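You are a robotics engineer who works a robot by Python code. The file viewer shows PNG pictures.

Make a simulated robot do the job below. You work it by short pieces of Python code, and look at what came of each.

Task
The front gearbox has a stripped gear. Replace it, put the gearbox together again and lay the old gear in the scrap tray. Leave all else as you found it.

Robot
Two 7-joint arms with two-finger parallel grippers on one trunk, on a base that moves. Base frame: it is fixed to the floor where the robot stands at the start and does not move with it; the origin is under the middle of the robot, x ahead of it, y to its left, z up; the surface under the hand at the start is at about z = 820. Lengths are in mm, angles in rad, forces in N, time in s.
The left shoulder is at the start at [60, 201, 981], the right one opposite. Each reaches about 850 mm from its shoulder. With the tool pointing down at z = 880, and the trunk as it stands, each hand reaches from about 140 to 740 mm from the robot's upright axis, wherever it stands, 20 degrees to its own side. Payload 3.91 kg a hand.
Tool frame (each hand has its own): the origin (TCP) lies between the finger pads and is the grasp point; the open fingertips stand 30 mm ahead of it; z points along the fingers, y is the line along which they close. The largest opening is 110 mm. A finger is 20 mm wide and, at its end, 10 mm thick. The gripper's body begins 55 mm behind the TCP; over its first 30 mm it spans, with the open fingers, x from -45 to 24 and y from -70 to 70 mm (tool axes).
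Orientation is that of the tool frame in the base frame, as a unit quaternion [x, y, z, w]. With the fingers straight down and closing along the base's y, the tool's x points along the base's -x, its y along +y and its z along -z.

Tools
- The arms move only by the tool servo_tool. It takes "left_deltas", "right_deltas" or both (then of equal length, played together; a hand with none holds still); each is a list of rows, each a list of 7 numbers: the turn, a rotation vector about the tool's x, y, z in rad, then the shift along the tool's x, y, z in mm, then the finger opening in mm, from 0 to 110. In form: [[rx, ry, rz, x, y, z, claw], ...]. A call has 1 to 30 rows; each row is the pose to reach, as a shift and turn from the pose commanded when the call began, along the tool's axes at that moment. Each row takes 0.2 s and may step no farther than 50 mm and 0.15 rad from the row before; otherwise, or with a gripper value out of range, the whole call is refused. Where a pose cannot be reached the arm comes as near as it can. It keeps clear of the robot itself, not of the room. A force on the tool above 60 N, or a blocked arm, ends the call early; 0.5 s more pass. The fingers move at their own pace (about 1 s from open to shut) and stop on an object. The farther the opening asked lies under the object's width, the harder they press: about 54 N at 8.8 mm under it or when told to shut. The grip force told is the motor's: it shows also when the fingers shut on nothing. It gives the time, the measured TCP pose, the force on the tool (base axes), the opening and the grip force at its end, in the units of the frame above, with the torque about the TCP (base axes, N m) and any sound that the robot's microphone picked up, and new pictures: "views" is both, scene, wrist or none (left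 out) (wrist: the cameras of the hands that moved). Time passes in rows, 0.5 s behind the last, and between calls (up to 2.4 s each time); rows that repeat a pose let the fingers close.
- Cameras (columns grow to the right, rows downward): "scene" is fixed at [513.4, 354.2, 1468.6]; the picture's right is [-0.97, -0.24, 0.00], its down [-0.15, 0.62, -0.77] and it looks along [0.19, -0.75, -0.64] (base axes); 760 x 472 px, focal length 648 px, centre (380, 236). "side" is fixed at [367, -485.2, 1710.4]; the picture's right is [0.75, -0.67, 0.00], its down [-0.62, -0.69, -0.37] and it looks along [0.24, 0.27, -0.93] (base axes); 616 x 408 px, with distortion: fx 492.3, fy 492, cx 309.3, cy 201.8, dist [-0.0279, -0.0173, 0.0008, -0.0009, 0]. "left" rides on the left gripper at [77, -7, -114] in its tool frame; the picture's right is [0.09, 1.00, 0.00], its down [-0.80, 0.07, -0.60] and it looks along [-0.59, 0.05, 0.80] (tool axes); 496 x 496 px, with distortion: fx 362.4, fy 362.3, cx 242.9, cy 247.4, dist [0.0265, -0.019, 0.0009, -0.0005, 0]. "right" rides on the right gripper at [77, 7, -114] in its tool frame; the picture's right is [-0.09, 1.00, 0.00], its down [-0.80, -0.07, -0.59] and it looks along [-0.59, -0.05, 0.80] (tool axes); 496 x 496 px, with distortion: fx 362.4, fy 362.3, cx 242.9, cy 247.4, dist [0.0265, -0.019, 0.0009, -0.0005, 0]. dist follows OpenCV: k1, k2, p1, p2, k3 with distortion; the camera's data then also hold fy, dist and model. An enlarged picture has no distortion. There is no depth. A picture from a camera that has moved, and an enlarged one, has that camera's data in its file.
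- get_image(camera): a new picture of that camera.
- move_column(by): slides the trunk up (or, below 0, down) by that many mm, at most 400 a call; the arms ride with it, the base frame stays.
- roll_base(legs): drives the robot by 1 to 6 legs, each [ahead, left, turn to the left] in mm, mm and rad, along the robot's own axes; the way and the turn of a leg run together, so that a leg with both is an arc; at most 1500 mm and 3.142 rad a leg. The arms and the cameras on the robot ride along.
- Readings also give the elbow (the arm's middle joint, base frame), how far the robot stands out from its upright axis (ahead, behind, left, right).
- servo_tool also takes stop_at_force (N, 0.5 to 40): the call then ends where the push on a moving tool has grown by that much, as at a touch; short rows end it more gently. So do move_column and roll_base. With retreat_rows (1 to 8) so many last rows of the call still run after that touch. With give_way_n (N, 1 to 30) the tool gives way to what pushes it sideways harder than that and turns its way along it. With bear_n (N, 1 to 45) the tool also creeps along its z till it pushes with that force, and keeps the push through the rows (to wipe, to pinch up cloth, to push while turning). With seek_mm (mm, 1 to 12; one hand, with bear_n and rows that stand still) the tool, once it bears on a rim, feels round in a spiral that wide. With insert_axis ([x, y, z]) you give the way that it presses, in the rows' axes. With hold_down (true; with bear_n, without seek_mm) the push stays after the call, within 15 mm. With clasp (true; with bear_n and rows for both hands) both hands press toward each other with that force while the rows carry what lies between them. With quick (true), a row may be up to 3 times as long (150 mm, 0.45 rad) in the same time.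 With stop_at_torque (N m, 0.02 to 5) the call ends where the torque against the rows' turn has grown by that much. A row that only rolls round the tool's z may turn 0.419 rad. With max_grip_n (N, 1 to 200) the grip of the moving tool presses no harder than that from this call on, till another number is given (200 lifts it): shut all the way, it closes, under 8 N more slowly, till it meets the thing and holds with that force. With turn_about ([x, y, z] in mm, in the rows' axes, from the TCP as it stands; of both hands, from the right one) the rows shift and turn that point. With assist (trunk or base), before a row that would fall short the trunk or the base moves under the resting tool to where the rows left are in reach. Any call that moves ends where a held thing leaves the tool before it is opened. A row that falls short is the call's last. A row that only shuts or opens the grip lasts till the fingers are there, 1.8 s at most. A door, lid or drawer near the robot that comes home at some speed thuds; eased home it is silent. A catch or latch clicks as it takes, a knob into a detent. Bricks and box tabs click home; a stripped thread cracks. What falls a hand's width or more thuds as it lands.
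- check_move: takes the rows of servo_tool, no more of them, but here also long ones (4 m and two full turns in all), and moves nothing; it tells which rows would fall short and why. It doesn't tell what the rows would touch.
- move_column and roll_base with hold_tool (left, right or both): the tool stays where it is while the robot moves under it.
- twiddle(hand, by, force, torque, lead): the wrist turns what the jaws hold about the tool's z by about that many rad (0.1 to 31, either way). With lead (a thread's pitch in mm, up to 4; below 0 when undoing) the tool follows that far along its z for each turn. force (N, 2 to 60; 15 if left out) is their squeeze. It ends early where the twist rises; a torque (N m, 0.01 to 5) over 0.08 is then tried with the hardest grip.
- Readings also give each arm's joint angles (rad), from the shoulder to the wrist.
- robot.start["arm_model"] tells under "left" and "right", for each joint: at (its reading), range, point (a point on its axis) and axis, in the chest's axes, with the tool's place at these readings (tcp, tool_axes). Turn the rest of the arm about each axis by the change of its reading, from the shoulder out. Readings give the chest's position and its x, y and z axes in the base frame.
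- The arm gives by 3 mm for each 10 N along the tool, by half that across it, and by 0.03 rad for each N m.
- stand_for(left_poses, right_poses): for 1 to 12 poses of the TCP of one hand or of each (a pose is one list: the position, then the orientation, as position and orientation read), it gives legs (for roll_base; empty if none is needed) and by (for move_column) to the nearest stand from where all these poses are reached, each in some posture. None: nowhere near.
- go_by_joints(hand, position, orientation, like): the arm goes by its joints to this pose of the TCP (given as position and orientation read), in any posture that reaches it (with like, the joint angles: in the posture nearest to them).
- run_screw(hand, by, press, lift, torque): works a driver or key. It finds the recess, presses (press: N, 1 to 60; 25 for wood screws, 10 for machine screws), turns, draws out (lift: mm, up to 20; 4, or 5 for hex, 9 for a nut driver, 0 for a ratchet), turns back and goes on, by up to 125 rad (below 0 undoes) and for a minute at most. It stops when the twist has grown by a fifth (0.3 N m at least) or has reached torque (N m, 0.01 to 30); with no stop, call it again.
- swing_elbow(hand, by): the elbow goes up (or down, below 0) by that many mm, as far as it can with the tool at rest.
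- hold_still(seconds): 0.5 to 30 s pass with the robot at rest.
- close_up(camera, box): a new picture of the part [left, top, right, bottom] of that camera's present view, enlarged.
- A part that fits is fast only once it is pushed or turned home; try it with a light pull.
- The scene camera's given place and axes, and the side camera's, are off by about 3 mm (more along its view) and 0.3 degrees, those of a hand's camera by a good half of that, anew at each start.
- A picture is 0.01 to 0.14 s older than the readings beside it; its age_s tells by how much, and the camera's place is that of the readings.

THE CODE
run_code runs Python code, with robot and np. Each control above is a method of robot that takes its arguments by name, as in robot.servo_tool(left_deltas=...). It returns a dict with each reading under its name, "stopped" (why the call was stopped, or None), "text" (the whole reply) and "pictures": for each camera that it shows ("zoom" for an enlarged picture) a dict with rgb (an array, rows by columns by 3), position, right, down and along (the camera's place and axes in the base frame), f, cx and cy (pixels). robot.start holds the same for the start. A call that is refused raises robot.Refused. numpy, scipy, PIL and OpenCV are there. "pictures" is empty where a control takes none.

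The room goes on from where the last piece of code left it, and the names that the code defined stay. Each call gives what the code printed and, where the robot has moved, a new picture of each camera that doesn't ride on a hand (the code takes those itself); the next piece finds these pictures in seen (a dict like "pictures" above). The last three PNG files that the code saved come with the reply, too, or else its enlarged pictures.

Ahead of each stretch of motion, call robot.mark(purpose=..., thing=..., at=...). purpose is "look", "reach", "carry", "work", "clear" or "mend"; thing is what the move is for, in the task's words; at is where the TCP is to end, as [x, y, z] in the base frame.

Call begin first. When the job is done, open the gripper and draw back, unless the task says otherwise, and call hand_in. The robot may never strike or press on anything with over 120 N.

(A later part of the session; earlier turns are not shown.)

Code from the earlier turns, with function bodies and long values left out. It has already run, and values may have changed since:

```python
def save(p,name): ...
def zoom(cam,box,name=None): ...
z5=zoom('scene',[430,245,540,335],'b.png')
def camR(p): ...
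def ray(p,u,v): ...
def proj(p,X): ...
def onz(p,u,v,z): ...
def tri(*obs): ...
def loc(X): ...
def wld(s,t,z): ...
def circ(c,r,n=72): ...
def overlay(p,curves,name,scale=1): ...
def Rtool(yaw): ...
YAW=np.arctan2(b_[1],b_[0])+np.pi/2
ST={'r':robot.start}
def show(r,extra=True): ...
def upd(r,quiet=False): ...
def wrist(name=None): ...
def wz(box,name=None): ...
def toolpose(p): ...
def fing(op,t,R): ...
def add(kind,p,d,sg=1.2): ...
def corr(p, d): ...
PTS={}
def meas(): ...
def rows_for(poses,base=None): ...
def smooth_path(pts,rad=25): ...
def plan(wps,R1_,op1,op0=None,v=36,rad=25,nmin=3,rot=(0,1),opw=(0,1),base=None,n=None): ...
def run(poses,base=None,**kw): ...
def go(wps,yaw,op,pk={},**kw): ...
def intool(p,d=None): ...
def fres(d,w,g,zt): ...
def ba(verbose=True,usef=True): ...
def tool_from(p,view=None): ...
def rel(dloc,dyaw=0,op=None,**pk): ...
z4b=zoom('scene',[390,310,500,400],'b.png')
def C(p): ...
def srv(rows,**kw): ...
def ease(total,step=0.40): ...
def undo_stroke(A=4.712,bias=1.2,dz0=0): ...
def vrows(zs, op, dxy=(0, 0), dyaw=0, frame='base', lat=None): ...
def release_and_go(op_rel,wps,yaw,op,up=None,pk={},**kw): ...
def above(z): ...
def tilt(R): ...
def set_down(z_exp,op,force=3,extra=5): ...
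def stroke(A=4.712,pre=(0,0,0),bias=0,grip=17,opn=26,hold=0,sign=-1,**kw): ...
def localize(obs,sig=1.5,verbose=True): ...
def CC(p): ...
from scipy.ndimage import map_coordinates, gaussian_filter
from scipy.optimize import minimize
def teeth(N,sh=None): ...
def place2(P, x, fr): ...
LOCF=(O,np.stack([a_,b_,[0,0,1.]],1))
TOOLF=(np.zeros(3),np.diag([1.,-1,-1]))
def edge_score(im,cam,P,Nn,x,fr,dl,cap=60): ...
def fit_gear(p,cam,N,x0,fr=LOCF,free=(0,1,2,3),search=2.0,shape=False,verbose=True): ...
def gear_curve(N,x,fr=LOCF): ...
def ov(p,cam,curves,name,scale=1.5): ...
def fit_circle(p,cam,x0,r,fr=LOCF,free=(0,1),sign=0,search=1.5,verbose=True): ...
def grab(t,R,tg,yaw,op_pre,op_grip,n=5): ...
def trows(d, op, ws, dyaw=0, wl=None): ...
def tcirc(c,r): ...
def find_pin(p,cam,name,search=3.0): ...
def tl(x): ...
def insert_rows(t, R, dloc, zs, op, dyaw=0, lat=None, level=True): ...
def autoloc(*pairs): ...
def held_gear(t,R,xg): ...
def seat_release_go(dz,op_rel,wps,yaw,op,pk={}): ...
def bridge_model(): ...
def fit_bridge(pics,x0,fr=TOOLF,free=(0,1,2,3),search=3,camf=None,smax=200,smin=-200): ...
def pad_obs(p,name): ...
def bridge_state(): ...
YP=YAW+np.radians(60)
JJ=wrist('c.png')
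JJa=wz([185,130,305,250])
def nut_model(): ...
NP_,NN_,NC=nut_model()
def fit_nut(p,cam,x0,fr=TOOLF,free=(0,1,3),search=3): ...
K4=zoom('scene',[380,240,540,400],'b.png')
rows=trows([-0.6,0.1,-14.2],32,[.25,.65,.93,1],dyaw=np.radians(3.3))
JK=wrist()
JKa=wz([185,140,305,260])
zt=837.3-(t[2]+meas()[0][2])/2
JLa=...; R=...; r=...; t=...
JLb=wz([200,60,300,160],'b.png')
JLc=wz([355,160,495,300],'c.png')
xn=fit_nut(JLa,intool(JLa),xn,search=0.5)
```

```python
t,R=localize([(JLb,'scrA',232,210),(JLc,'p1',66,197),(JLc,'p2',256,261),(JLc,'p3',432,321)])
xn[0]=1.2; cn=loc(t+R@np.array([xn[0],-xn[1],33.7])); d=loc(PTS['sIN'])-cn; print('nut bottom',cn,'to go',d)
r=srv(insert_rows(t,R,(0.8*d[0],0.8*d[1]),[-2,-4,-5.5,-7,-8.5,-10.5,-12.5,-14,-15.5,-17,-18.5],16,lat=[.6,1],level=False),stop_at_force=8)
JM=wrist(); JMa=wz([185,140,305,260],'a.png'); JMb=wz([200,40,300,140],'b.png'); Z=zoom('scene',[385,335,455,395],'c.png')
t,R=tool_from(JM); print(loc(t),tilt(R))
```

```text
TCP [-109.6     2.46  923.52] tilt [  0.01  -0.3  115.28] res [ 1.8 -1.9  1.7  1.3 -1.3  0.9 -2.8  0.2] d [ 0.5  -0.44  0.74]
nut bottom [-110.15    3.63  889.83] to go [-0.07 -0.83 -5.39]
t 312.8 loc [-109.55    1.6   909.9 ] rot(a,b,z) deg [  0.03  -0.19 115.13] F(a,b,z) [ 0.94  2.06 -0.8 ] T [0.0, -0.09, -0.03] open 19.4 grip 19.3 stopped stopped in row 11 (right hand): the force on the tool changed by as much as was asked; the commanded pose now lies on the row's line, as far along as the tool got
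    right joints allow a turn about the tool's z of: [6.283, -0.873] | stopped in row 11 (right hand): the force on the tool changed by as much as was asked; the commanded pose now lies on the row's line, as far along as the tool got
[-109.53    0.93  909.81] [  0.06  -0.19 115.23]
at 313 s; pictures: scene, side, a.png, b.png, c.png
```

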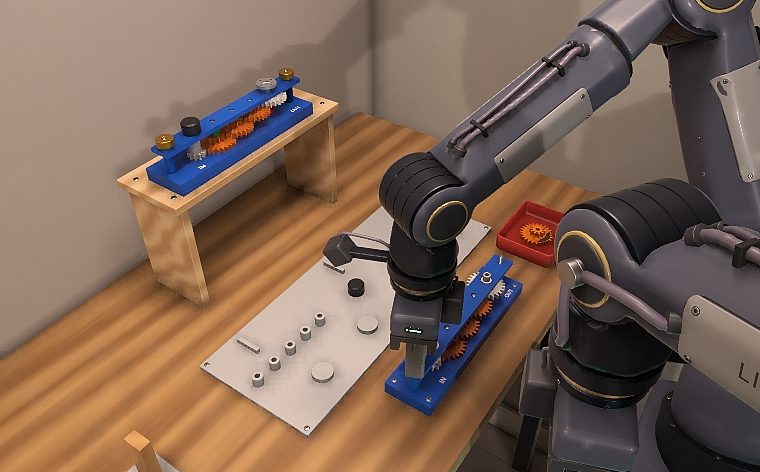

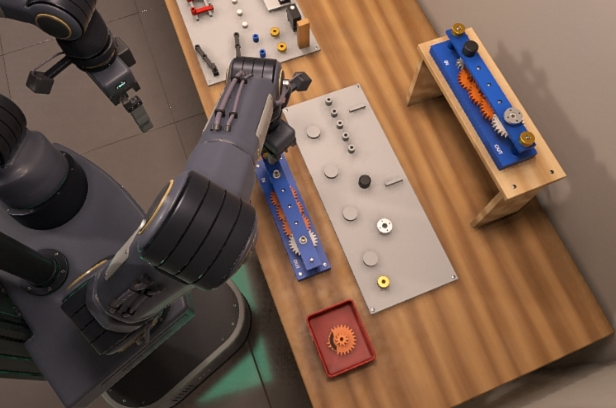

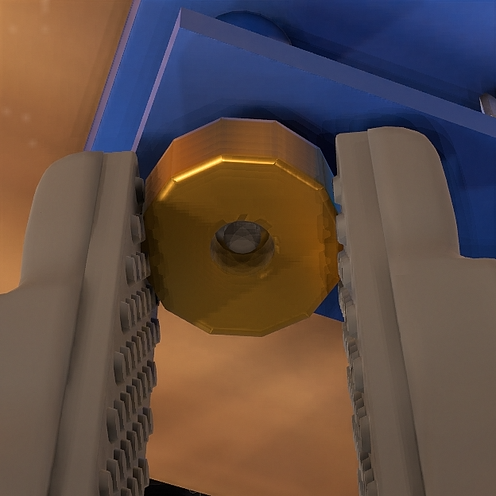

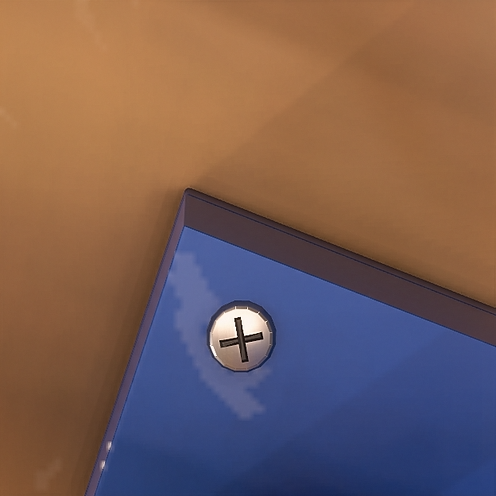

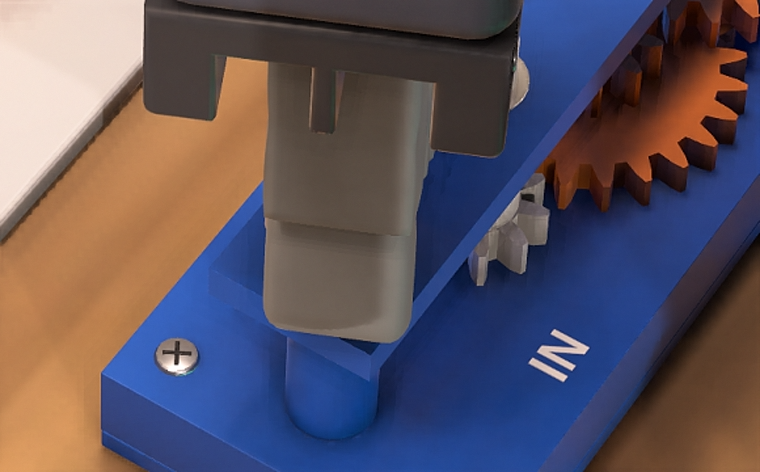

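```python
robot.mark(purpose='work',thing='thumb nut at IN',at=list(wld(-110.2,2.8,905.5)))
def first_on(c,sh,A=4.712,push=1.0,grip=16):
    rows=[[0,0,0,sh[0],sh[1],push,grip]]
    for th in A*ease(A,0.38):
        cs,sn=np.cos(th),np.sin(th); d=c-np.array([cs*c[0]-sn*c[1],sn*c[0]+cs*c[1]])
        rows.append([0,0,th,d[0]+sh[0],d[1]+sh[1],push+th/6.283,grip])
    return srv(rows,stop_at_torque=0.25)
cI=np.array([1.2,-0.1]); r=first_on(cI,(0.3,0)); ON={'IN':4.712}
JN=wrist(); JNa=wz([185,140,305,260],'a.png'); Z=zoom('scene',[385,335,455,395],'c.png')
```

```text
t 316.2 loc [-110.28    3.57  908.5 ] rot(a,b,z) deg [   0.18    0.26 -154.54] F(a,b,z) [3.51 2.91 3.2 ] T [-0.09, 0.04, 0.02] open 19.4 grip 19.0 stopped None
    right joints allow a turn about the tool's z of: [1.92, -5.585]
at 316 s; pictures: scene, side, a.png, c.png
```

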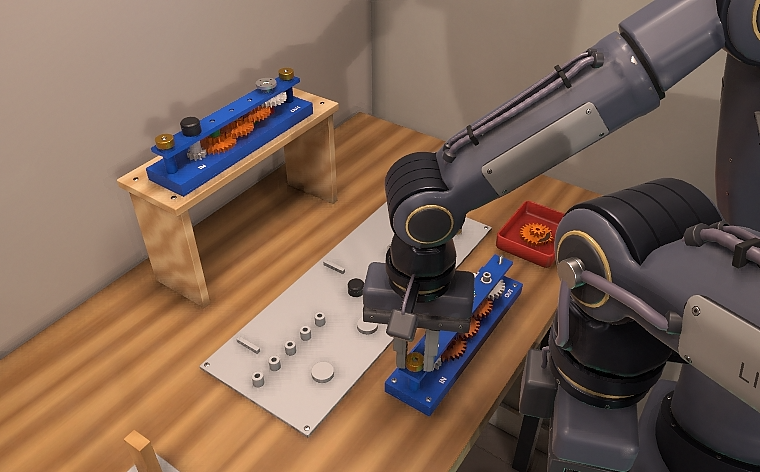

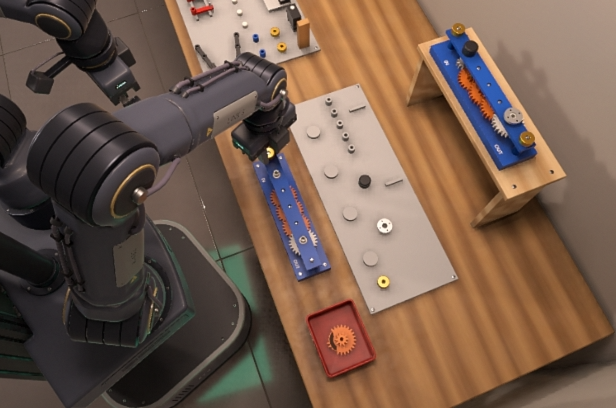

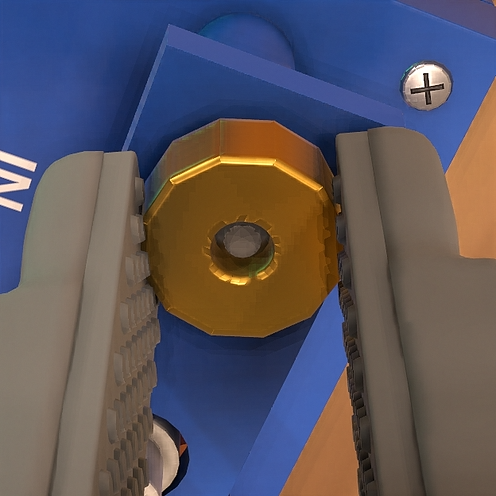

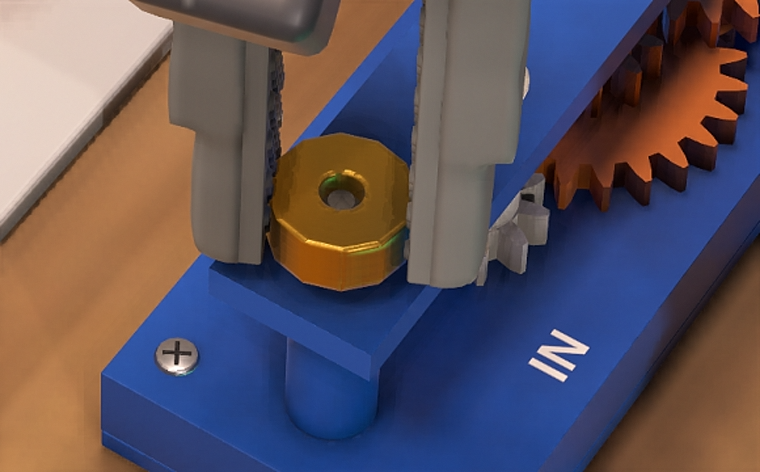

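```python
def nut_height(name,box,z0):
    Z=zoom('scene',box); X=loc(PTS[name]); cam=C(Z)
    x=fit_nut(Z,cam,[X[0],X[1],z0,0],fr=LOCF,search=2)
    o,d=ray(cam,*proj(cam,wld(x[0],x[1],z0))); k=((PTS[name]-o)[:2]@d[:2])/(d[:2]@d[:2]); z=(o+d*k)[2]; print('nut top z',round(z,2)); return z,Z
zref=[]
for ZZ in (z4b,):
    cam=C(ZZ); x=fit_nut(ZZ,cam,[-110.2,2.8,884,0],fr=LOCF,search=2); o,d=ray(cam,*proj(cam,wld(x[0],x[1],884))); k=((PTS['sIN']-o)[:2]@d[:2])/(d[:2]@d[:2]); print('ref IN',(o+d*k)[2],x[3])
cam=C(z5); x=fit_nut(z5,cam,[110.2,2.8,884,0],fr=LOCF,search=2); o,d=ray(cam,*proj(cam,wld(x[0],x[1],884))); k=((PTS['sOUT']-o)[:2]@d[:2])/(d[:2]@d[:2]); print('ref OUT',(o+d*k)[2],x[3])
z,Z=nut_height('sIN',[385,335,455,395],887.3)
for i in range(4):
    r=stroke(pre=(0.6,0.1,-0.7) if i==0 else (0,0,0),sign=+1,opn=27); ON['IN']+=4.712
    z,Z=nut_height('sIN',[385,335,455,395],z-0.75)
    if r['stopped'] or abs(r['right_torque'][2])>0.1: break
save(Z,'a.png'); print(ON)
```

```text
nut [-110.83    2.59  884.     -0.96] score 0.86
ref IN 883.2342232824686 -0.9609672245661014
nut [109.58   2.55 884.     0.33] score 0.6
ref OUT 883.4383254530196 0.33401363394568956
nut [-111.02    2.51  887.3     2.48] score 0.67
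nut top z 886.28
t 323.7 loc [-109.58    3.41  906.3 ] rot(a,b,z) deg [   0.4     0.3  -155.11] F(a,b,z) [1.18 2.57 1.1 ] T [0.04, -0.14, 0.05] open 19.8 grip 16.5 stopped None
    right joints allow a turn about the tool's z of: [1.92, -5.585]
nut [-110.24    2.99  885.53    1.43] score 0.68
nut top z 885.62
t 330.9 loc [-110.01    1.97  906.  ] rot(a,b,z) deg [   0.05    0.35 -155.28] F(a,b,z) [-1.71  2.88  0.1 ] T [-0.01, 0.05, 0.01] open 19.8 grip 15.8 stopped None
    right joints allow a turn about the tool's z of: [1.92, -5.585]
nut [-110.4     2.74  884.87    4.84] score 0.67
nut top z 884.63
t 338.1 loc [-109.8     2.58  905.8 ] rot(a,b,z) deg [   0.14    0.48 -155.11] F(a,b,z) [-1.27  3.69 -0.1 ] T [0.01, -0.16, -0.01] open 19.8 grip 16.3 stopped None
    right joints allow a turn about the tool's z of: [1.92, -5.585]
nut [-110.14    3.02  883.88    1.67] score 0.69
nut top z 884.09
t 345.6 loc [-109.34    2.75  906.  ] rot(a,b,z) deg [   0.23    0.61 -154.95] F(a,b,z) [1.41 3.94 4.7 ] T [-0.07, 0.03, 0.02] open 19.8 grip 15.9 stopped None
    right joints allow a turn about the tool's z of: [1.92, -5.585]
nut [-110.29    2.96  883.34    3.02] score 0.7
nut top z 883.36
{'IN': 23.56}
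at 346 s; pictures: scene, side, a.png
```

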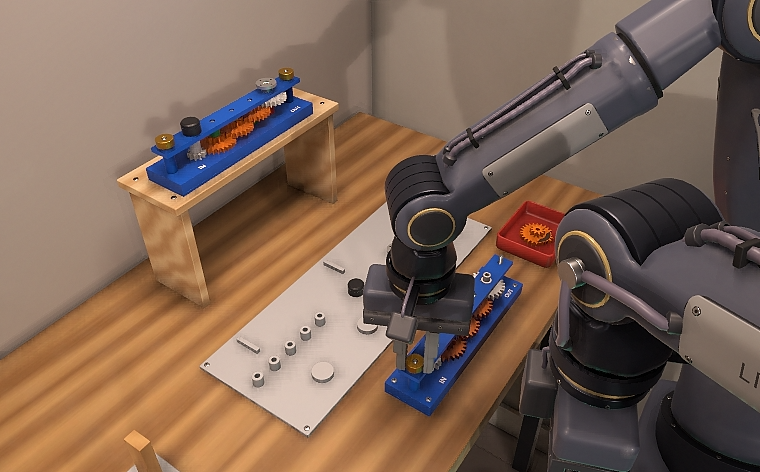

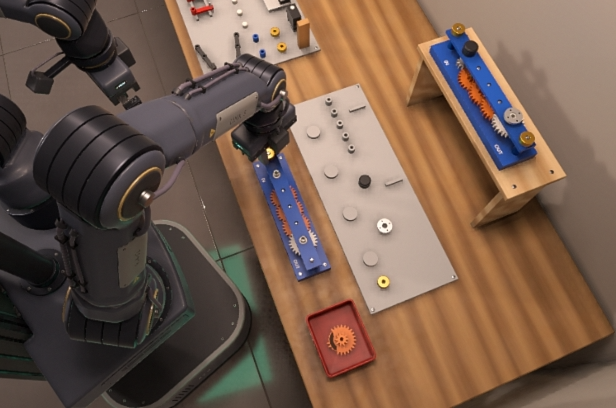

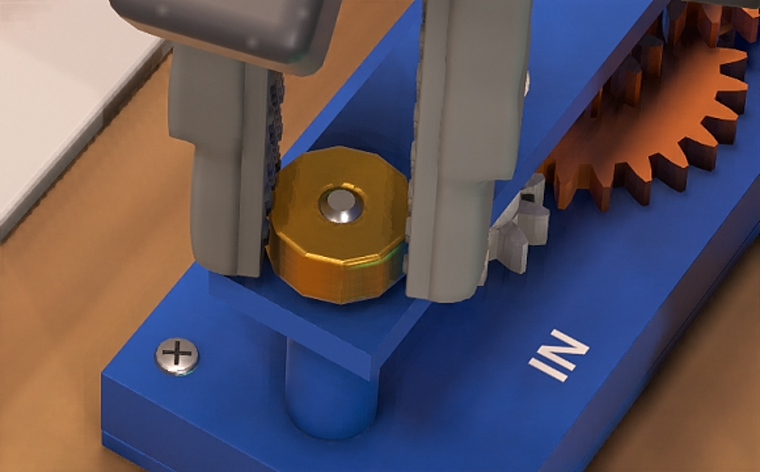

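```python
def tighten(back=3.1416,pre=(0,0,0),tq=0.3,step=0.125):
    rows=[[0,0,0,0,0,0,27]]
    for e in ease(back,0.41): rows.append([0,0,-back*e,pre[0]*e,pre[1]*e,pre[2]*e,27])
    rows.append(rows[-1][:6]+[8]); r=srv(rows)
    n=min(30,int((back+0.5)/step)); rows=[[0,0,step*(i+1),0,0,step*(i+1)/6.283*0.7,8] for i in range(n)]
    return srv(rows,stop_at_torque=tq)
r=tighten(pre=(-0.2,0.45,-0.5))
JO=wrist(); JOa=wz([185,140,305,260],'a.png'); Z=zoom('scene',[385,335,455,395],'c.png')
```

```text
t 349.3 loc [-110.79    2.64  904.7 ] rot(a,b,z) deg [-0.16 -0.03 24.89] F(a,b,z) [-2.13  0.27 -0.6 ] T [0.05, -0.03, 0.02] open 19.2 grip 53.6 stopped None
    right joints allow a turn about the tool's z of: [5.061, -2.443]
t 358.2 loc [-110.81    2.41  904.4 ] rot(a,b,z) deg [  -0.33    0.05 -143.88] F(a,b,z) [-1.31  0.37  0.  ] T [0.03, -0.05, -0.12] open 19.5 grip 54.2 stopped stopped in row 25 (right hand): the torque grew by the amount asked; the commanded pose is now the measured one
    right joints allow a turn about the tool's z of: [2.094, -5.411] | stopped in row 25 (right hand): the torque grew by the amount asked; the commanded pose is now the measured one
at 358 s; pictures: scene, side, a.png, c.png
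```

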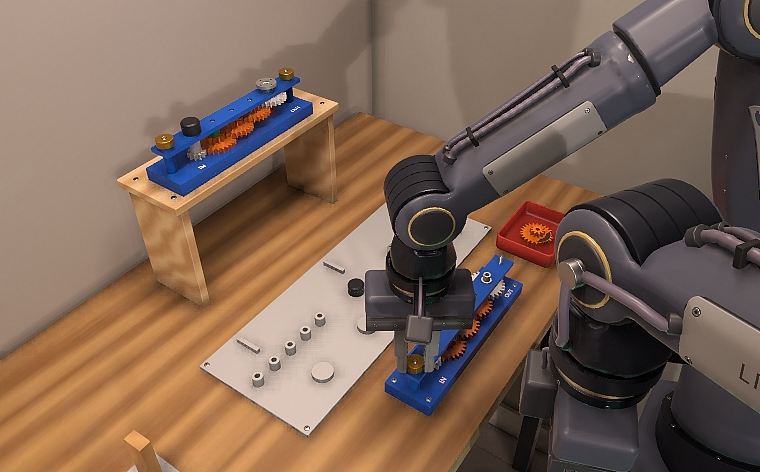

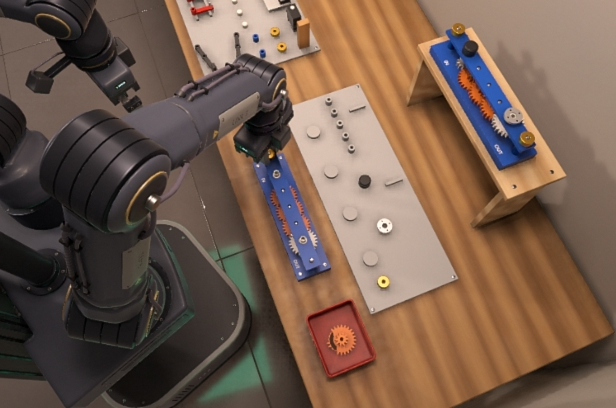

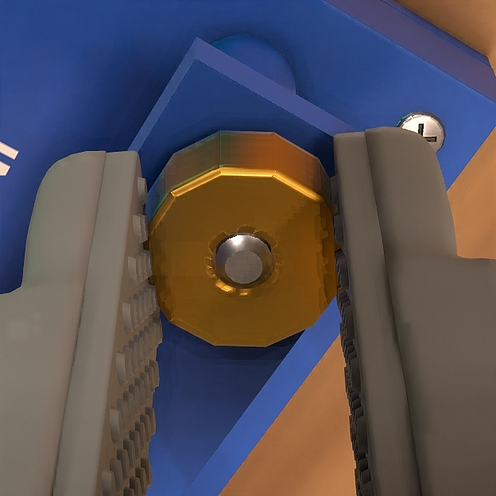

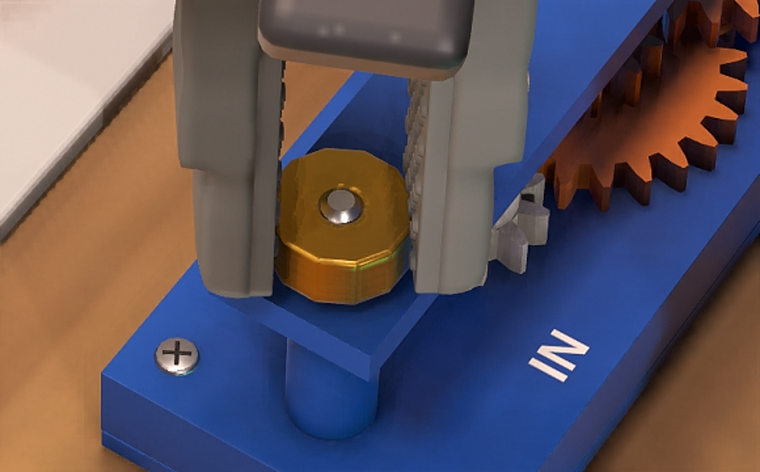

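```python
robot.mark(purpose='reach',thing='thumb nut at OUT',at=list(wld(183.7,111.7,859)))
p0,R0_=meas()
# unwind the wrist on the way: pure rolls about the tool's z may be long
def travel(op_rel,wps,dyaw,op,n=None,rad=35,rot=(0.12,0.95),v=36):
    p0,R0_=meas(); e=(R0_*Rtool(YAW).inv()); 
    ps=plan(wps,R0_,op,op0=op_rel,rad=rad,opw=(0.2,0.6),v=v,n=n); n=len(ps); rows=[[0,0,0,0,0,0,op_rel]]
    for i,(p,_,o) in enumerate(ps):
        w=np.clip(((i+1)/n-rot[0])/(rot[1]-rot[0]),0,1); w=3*w*w-2*w**3
        rows.append([0,0,-dyaw*w,*R0_.inv().apply(p-p0),o])
    return rows
yaw_now=np.radians(-143.9); YP=np.radians(30)
rows=travel(28,[above(940),wld(183.7,111.7,935),wld(183.7,111.7,876)],YP-yaw_now,32,n=20,rad=[28,40])
print(robot.check_move(right_deltas=[[float(x) for x in r_] for r_ in rows])['text'])
r=srv(rows)
JP=wrist('c.png'); JPa=wz([185,130,305,250]); t,R=tool_from(JP); print(loc(t),tilt(R),r['right_joint angles'])
xn=fit_nut(JPa,intool(JPa),[0,0,837.3-t[2],0],search=5); ov(JPa,intool(JPa),[place2(c_,xn,TOOLF) for c_ in NC],'a.png')
z,Z=nut_height('sIN',[390,310,500,400],883.2); save(Z,'b.png')
```

```text
every row is in reach
Traceback (most recent call last):
  File "code113", line 14, in <module>
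    r=srv(rows)
  File "code20", line 3, in srv
    r=robot.servo_tool(right_deltas=rows,**kw); ST['op']=rows[-1][6]; upd(r)
Refused: row 7 steps farther than a row can; nothing moved
at 358 s; pictures: scene, side
```

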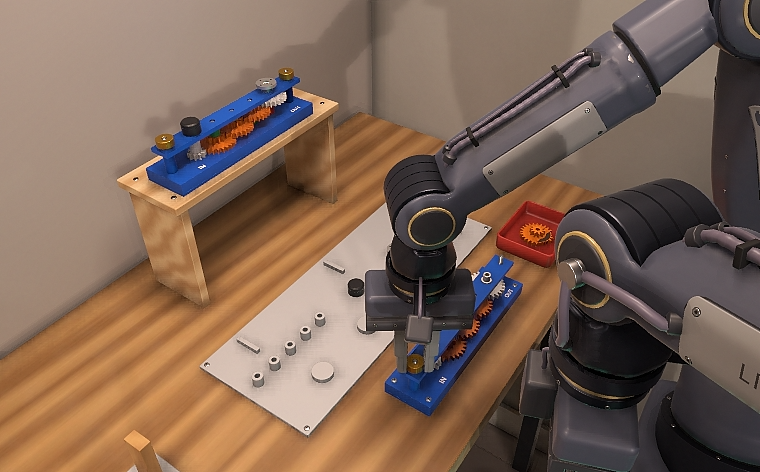

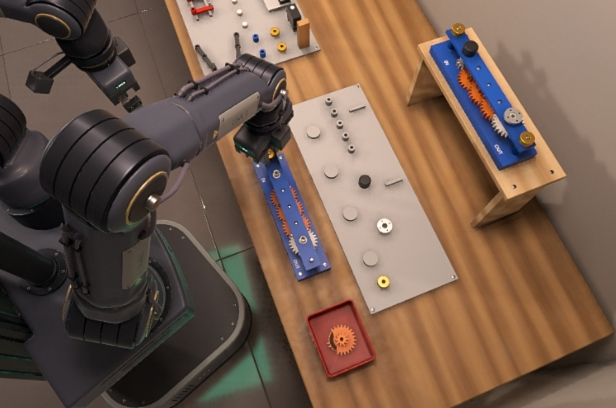

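```python
def travel(op_rel,wps,dyaw,op,n,rad=35,skip=2):
    p0,R0_=meas(); ps=plan(wps,R0_,op,op0=op_rel if op_rel is not None else ST['op'],rad=rad,opw=(0.2,0.6),n=n); rows=[] if op_rel is None else [[0,0,0,0,0,0,op_rel]]
    w=np.ones(n); w[:skip]=0; w[skip]=0.5; w[-1]=0.4; w=np.cumsum(w)/w.sum()
    for i,(p,_,o) in enumerate(ps): rows.append([0,0,-dyaw*w[i],*R0_.inv().apply(p-p0),o])
    print('max turn per row',abs(dyaw)*np.diff(w).max()); return rows
rows=travel(28,[above(940),wld(183.7,111.7,935),wld(183.7,111.7,876)],0-yaw_now,32,n=21,rad=[28,40])
r=srv(rows)
JP=wrist('c.png'); JPa=wz([185,130,305,250]); t,R=tool_from(JP); print(loc(t),tilt(R),r['right_joint angles'])
xn=fit_nut(JPa,intool(JPa),[0,0,837.3-t[2],0],search=5); ov(JPa,intool(JPa),[place2(c_,xn,TOOLF) for c_ in NC],'a.png')
z,Z=nut_height('sIN',[390,310,500,400],883.2); save(Z,'b.png')
```

```text
max turn per row 0.1403088711519465
t 363.9 loc [183.85 115.79 877.2 ] rot(a,b,z) deg [0.38 0.15 0.48] F(a,b,z) [-0.63 -0.02  0.1 ] T [0.01, 0.0, -0.01] open 31.3 grip 0.2 stopped None
    right joints allow a turn about the tool's z of: [5.585, -1.571]
[185.15 114.58 878.34] [0.39 0.22 0.53] [0.325, 0.382, -0.206, 1.642, -0.272, 0.958, -1.588]
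nut [ -2.59  -2.01 -41.04  -5.97] score 0.75
nut [-110.3     2.9   883.2   -16.46] score 0.86
nut top z 883.17
at 364 s; pictures: scene, side, c.png, a.png, b.png
```

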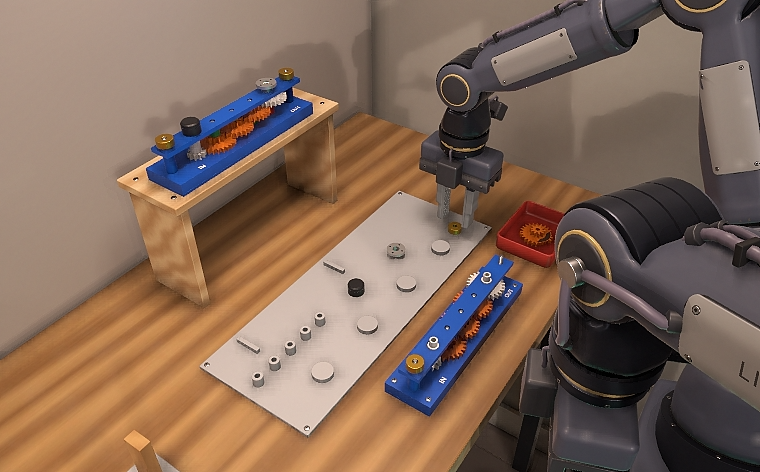

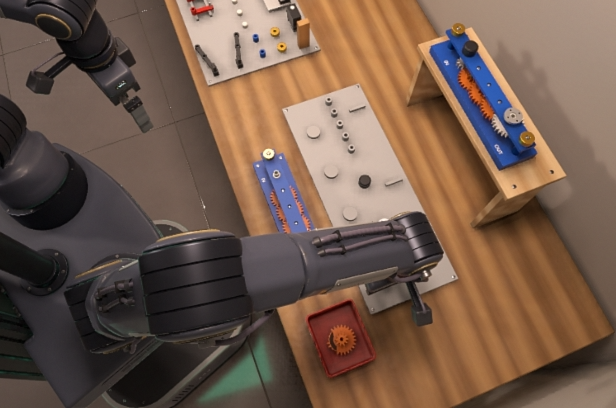

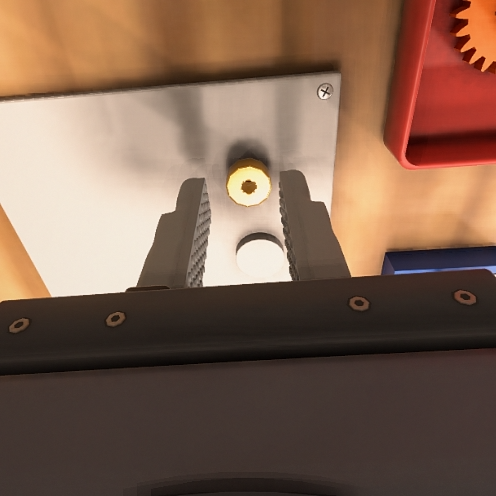

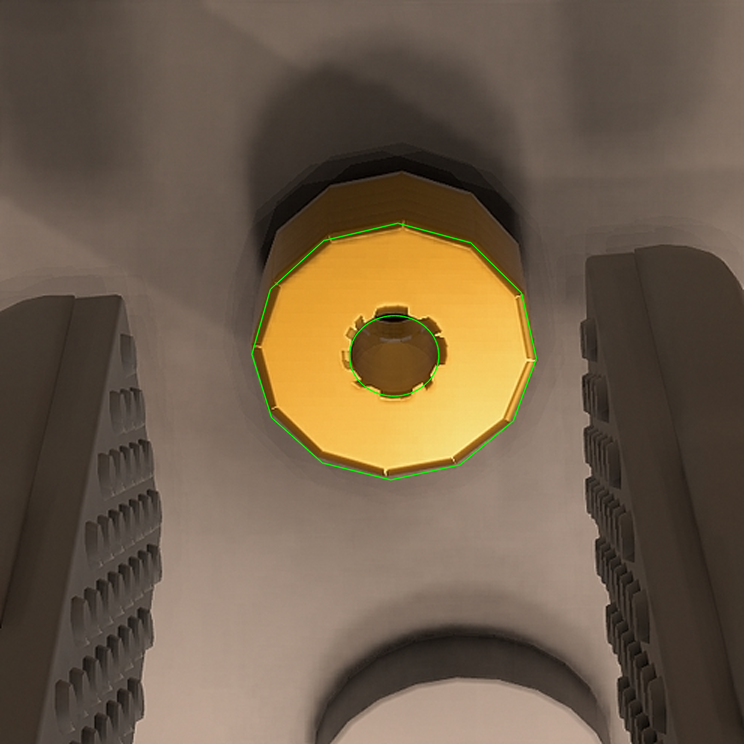

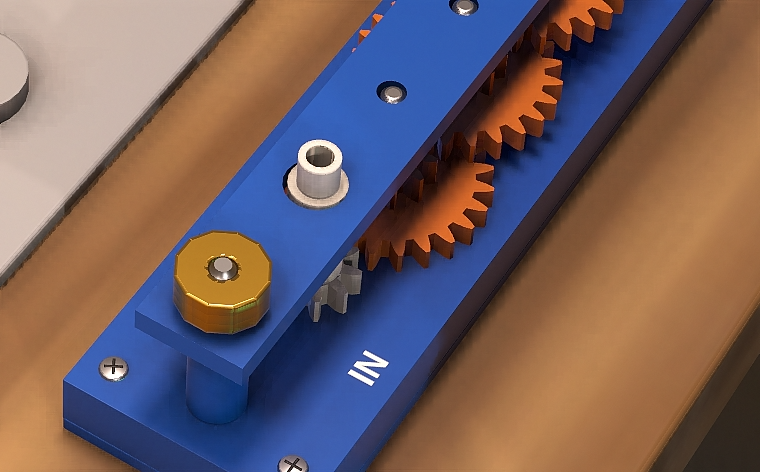

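```python
rows=trows([-2.2,-1.8,-19.6],31.3,[.2,.55,.83,.97,1],dyaw=np.radians(-3)); rows.append(rows[-1][:6]+[16])
r=srv(rows)
JQ=wrist(); JQa=wz([185,140,305,260]); t,R=tool_from(JQ); zt=837.3-(t[2]+meas()[0][2])/2
xn=fit_nut(JQa,intool(JQa),[0,0.1,zt,0],search=2.5)
if 19<r['right_opening']<22.5:
    robot.mark(purpose='carry',thing='thumb nut at OUT',at=list(wld(110.2,2.8,909)))
    YT=YAW+np.radians(88); off=Rtool(YT).apply([xn[0],0,0])
    r=go([above(940),wld(110.2,2.8,942)-off,wld(110.2,2.8,923)-off],YT,16,pk=dict(rad=[35,15],v=30,rot=(0.0,1.0)))
    JR=wrist('c.png'); JRa=wz([185,110,305,230],'a.png'); JRb=wz([195,50,295,150],'b.png'); JRc=wz([10,110,150,250])
    t,R=tool_from(JR); print(loc(t),tilt(R),r['right_joint angles'])
    print(proj(C(JRb),PTS['scrD']))
    for nm in ('p2','p3'): print(nm,find_pin(JRc,C(JRc),nm))
    print(fit_nut(JRa,intool(JRa),xn,search=0.5))
```

```text
t 365.4 loc [182.4  114.51 856.7 ] rot(a,b,z) deg [ 0.2   0.28 -2.67] F(a,b,z) [-0.1   1.14 -0.5 ] T [0.02, -0.03, 0.0] open 20.1 grip 19.0 stopped None
    right joints allow a turn about the tool's z of: [5.585, -1.571]
nut [  1.05   0.14 -20.64   5.65] score 0.66
t 369.4 loc [110.19   0.11 925.2 ] rot(a,b,z) deg [-0.28  0.04 88.28] F(a,b,z) [0.07 1.52 1.3 ] T [-0.04, 0.01, 0.03] open 19.7 grip 21.1 stopped None
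    right joints allow a turn about the tool's z of: [5.76, -0.175]
[111.4    0.48 925.64] [-0.17  0.01 88.38] [0.278, 0.049, 0.044, 2.033, -0.407, 1.016, -2.775]
[257.09 234.59]
p2 (array([ 75.81, 275.42]), np.float64(1.084158774424305))
p3 (array([301.52, 249.64]), np.float64(1.1043793344101678))
nut [  0.93   0.09 -20.64 -14.56] score 0.62
[  0.93   0.09 -20.64 -14.56]
at 369 s; pictures: scene, side, c.png, a.png, b.png
```

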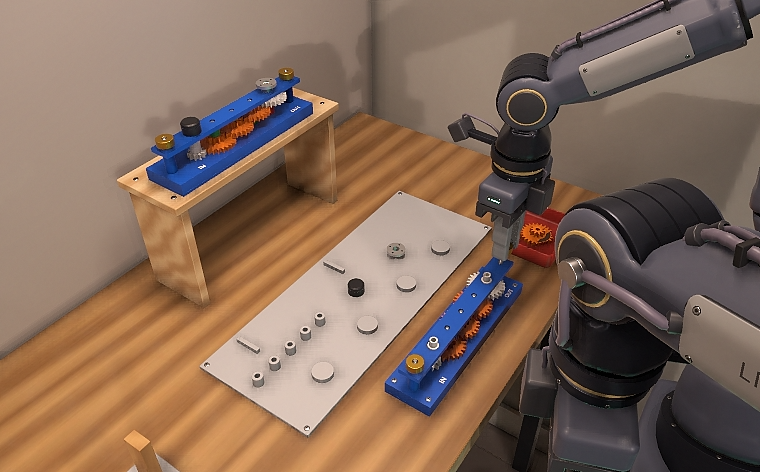

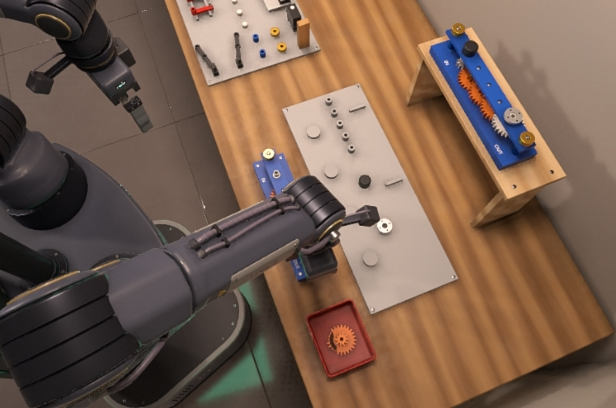

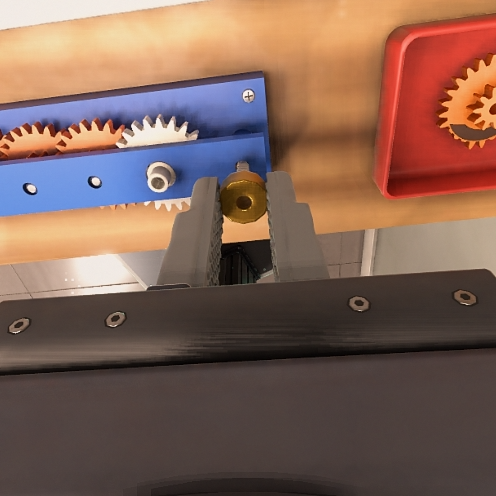

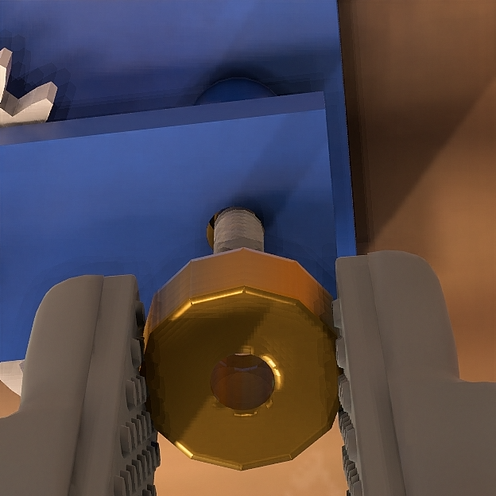

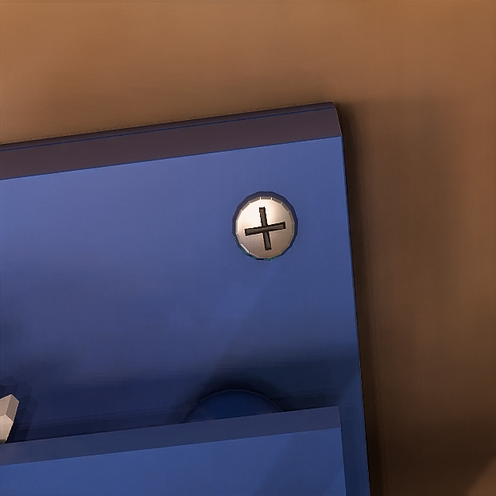

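```python
t,R=localize([(JRb,'scrD',265,229),(JRc,'p2',76,275),(JRc,'p3',301.5,249.6)])
cc=onz(intool(JRa),243,381,20.8); print(cc)
cn=loc(t+R@np.array([cc[0],cc[1],32.8])); d=loc(PTS['sOUT'])-cn; print('nut bottom',cn,'to go',d)
h=-d[2]
r=srv(insert_rows(t,R,(0.85*d[0],0.85*d[1]),[-2.5,-5,-(h-1),-(h+0.5),-(h+2),-(h+4),-(h+6),-(h+7.5),-(h+9),-(h+10.5),-(h+12),-(h+13.5)],16,lat=[.6,1],level=False),stop_at_force=8)
JS=wrist(); JSa=wz([185,140,305,260],'a.png'); Z=zoom('scene',[475,235,535,285],'c.png')
t,R=tool_from(JS); print(loc(t),tilt(R))
```

```text
TCP [110.72  -0.02 925.82] tilt [-0.13  0.08 88.44] res [-0.9 -0.8  0.4  0.4  0.3  1.1] d [-0.57  0.51  0.2 ]
[ 0.96  0.05 20.8 ]
nut bottom [110.81   0.86 893.02] to go [-0.63  1.95 -8.6 ]
t 372.2 loc [108.66   1.35 908.6 ] rot(a,b,z) deg [-0.28  0.04 88.17] F(a,b,z) [ 2.36 -0.61  0.4 ] T [-0.02, 0.03, 0.01] open 19.7 grip 21.0 stopped stopped in row 12 (right hand): the force on the tool changed by as much as was asked; the commanded pose now lies on the row's line, as far along as the tool got
    right joints allow a turn about the tool's z of: [5.76, -0.175] | stopped in row 12 (right hand): the force on the tool changed by as much as was asked; the commanded pose now lies on the row's line, as far along as the tool got
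[109.06   2.82 908.97] [-0.2  -0.09 88.24]
at 372 s; pictures: scene, side, a.png, c.png
```

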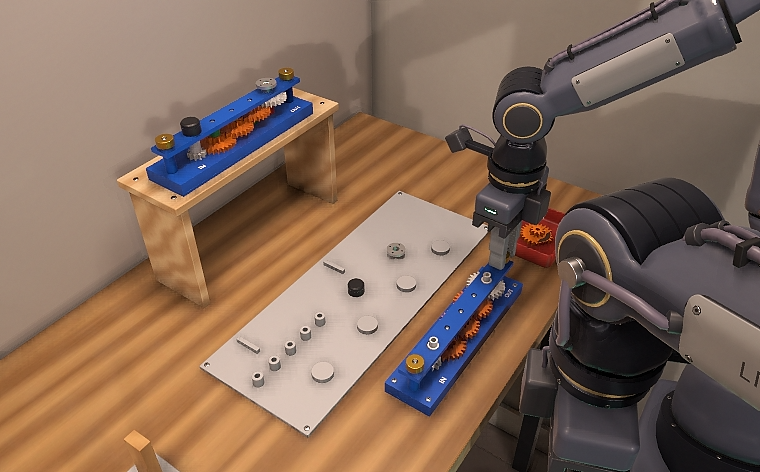

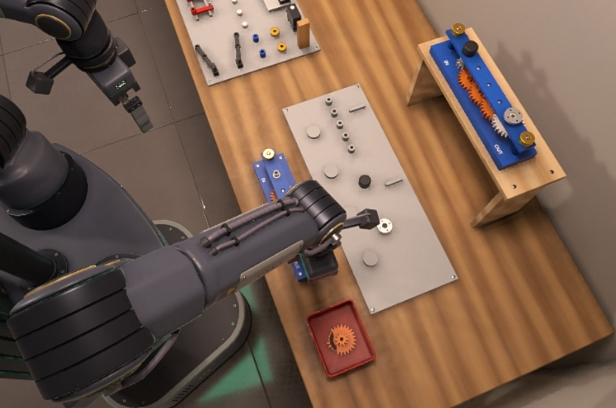

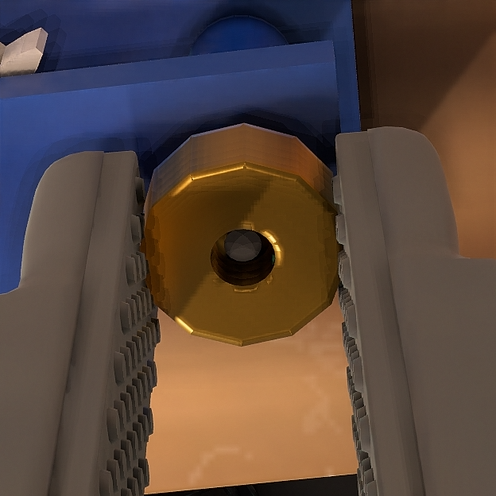

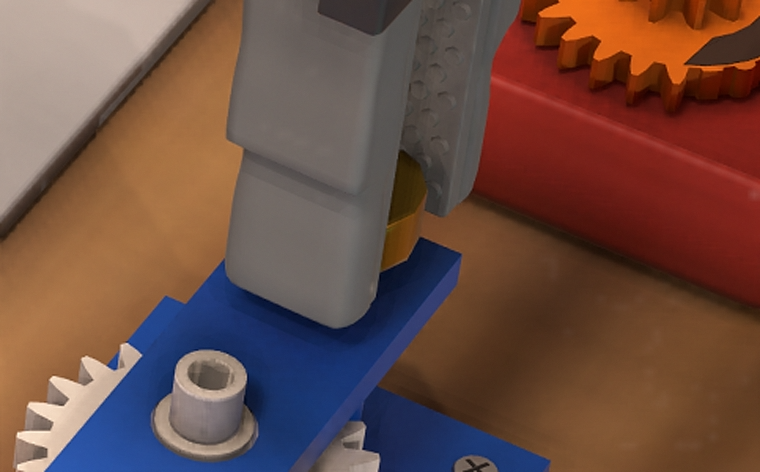

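```python
robot.mark(purpose='work',thing='thumb nut at OUT',at=list(wld(110.2,2.8,905)))
cO=np.array([0.95,0.0]); r=first_on(cO,(-0.1,0.55),A=5.236); ON['OUT']=5.236
z,Z=nut_height('sOUT',[475,235,535,285],886.6)
if not r['stopped']:
    F=np.array(r['right_wrist_force']); Ft=meas()[1].inv().apply(F); print(Ft)
    for i in range(4):
        r=stroke(pre=(cO[0]+0.15*Ft[0],cO[1]+0.15*Ft[1],-1.3) if i==0 else (0,0,0),sign=+1,opn=27); ON['OUT']+=4.712
        z,Z=nut_height('sOUT',[475,235,535,285],z-0.75)
        if r['stopped'] or abs(r['right_torque'][2])>0.1: break
save(Z,'a.png'); print(ON); JT=wrist(); JTa=wz([185,140,305,260],'b.png')
```

```text
t 375.8 loc [110.14   2.54 906.5 ] rot(a,b,z) deg [ -0.05  -0.34 147.99] F(a,b,z) [1.36 1.79 2.  ] T [0.0, -0.06, 0.06] open 19.7 grip 21.1 stopped None
    right joints allow a turn about the tool's z of: [0.524, -5.411]
nut [110.58   2.94 886.6   -5.85] score 0.24
nut top z 886.95
[-0.21  2.25 -1.99]
t 383.1 loc [110.85   2.06 905.9 ] rot(a,b,z) deg [ -0.18  -0.25 147.88] F(a,b,z) [2.98 1.75 0.1 ] T [-0.03, -0.02, 0.01] open 19.8 grip 16.4 stopped None
    right joints allow a turn about the tool's z of: [0.524, -5.411]
nut [109.68   2.41 886.2   -1.67] score 0.27
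nut top z 885.68
t 390.1 loc [110.58   2.49 906.1 ] rot(a,b,z) deg [ -0.04   0.21 148.09] F(a,b,z) [0.59 1.29 2.7 ] T [-0.06, -0.05, 0.01] open 19.8 grip 16.3 stopped None
    right joints allow a turn about the tool's z of: [0.524, -5.411]
nut [110.63   2.74 884.93  -8.81] score 0.25
nut top z 885.27
t 397.6 loc [109.67   1.51 906.7 ] rot(a,b,z) deg [ -0.04   0.21 148.09] F(a,b,z) [-0.8   3.86  2.2 ] T [0.02, 0.0, 0.01] open 19.8 grip 16.2 stopped None
    right joints allow a turn about the tool's z of: [0.524, -5.411]
nut [109.88   2.56 884.52 -11.18] score 0.24
nut top z 884.2
t 405.0 loc [109.34   2.67 904.5 ] rot(a,b,z) deg [ -0.21  -0.04 147.99] F(a,b,z) [-1.41  4.06  2.4 ] T [0.04, 0.0, 0.06] open 19.8 grip 16.3 stopped None
    right joints allow a turn about the tool's z of: [0.524, -5.411]
nut [110.24   2.74 883.45  -4.79] score 0.24
nut top z 883.47
{'IN': 23.56, 'OUT': 24.084}
at 405 s; pictures: scene, side, a.png, b.png
```

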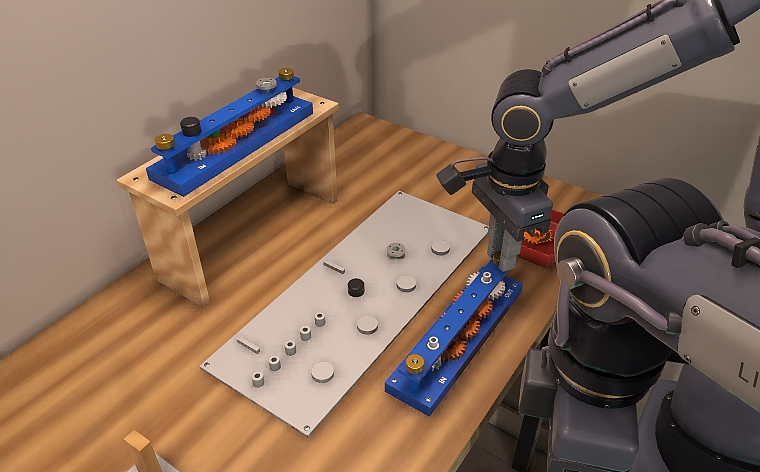

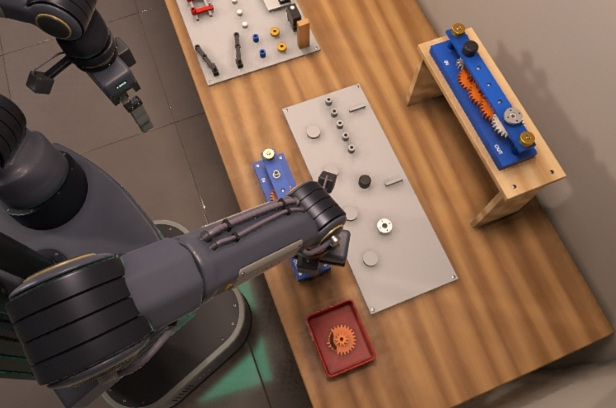

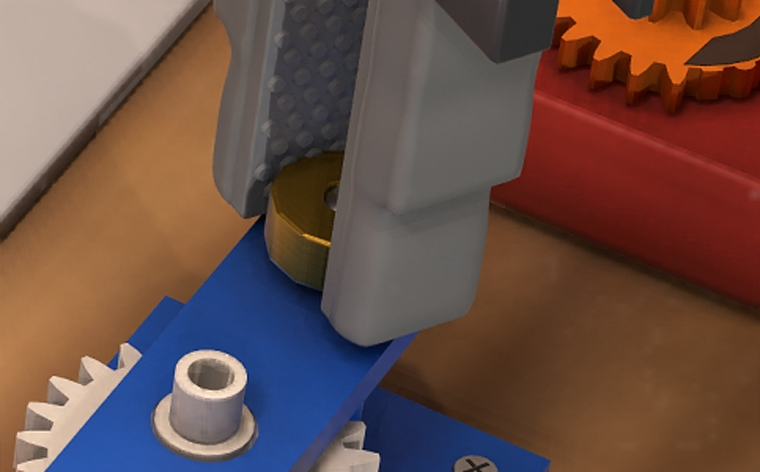

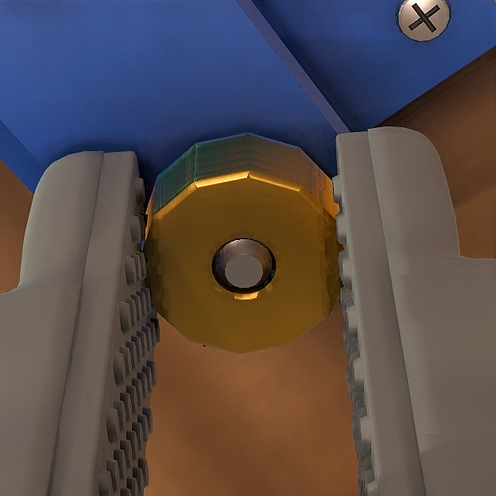

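```python
r=tighten(back=4.712,pre=(0.24,0.38,-0.5))
JU=wrist(); JUa=wz([185,140,305,260],'a.png'); Z=zoom('scene',[475,235,535,285],'c.png')
```

```text
t 409.6 loc [109.17   2.29 904.9 ] rot(a,b,z) deg [-0.39  0.27 58.22] F(a,b,z) [-1.71  0.86 -0.4 ] T [0.04, -0.07, 0.04] open 19.2 grip 54.3 stopped None
    right joints allow a turn about the tool's z of: [5.236, -0.698]
t 417.4 loc [110.56   3.13 905.5 ] rot(a,b,z) deg [ -0.1    0.07 -81.75] F(a,b,z) [-0.1   1.99  0.1 ] T [0.0, -0.08, -0.17] open 19.2 grip 54.2 stopped stopped in row 21 (right hand): the torque grew by the amount asked; the commanded pose is now the measured one
    right joints allow a turn about the tool's z of: [2.793, -3.142] | stopped in row 21 (right hand): the torque grew by the amount asked; the commanded pose is now the measured one
at 417 s; pictures: scene, side, a.png, c.png
```

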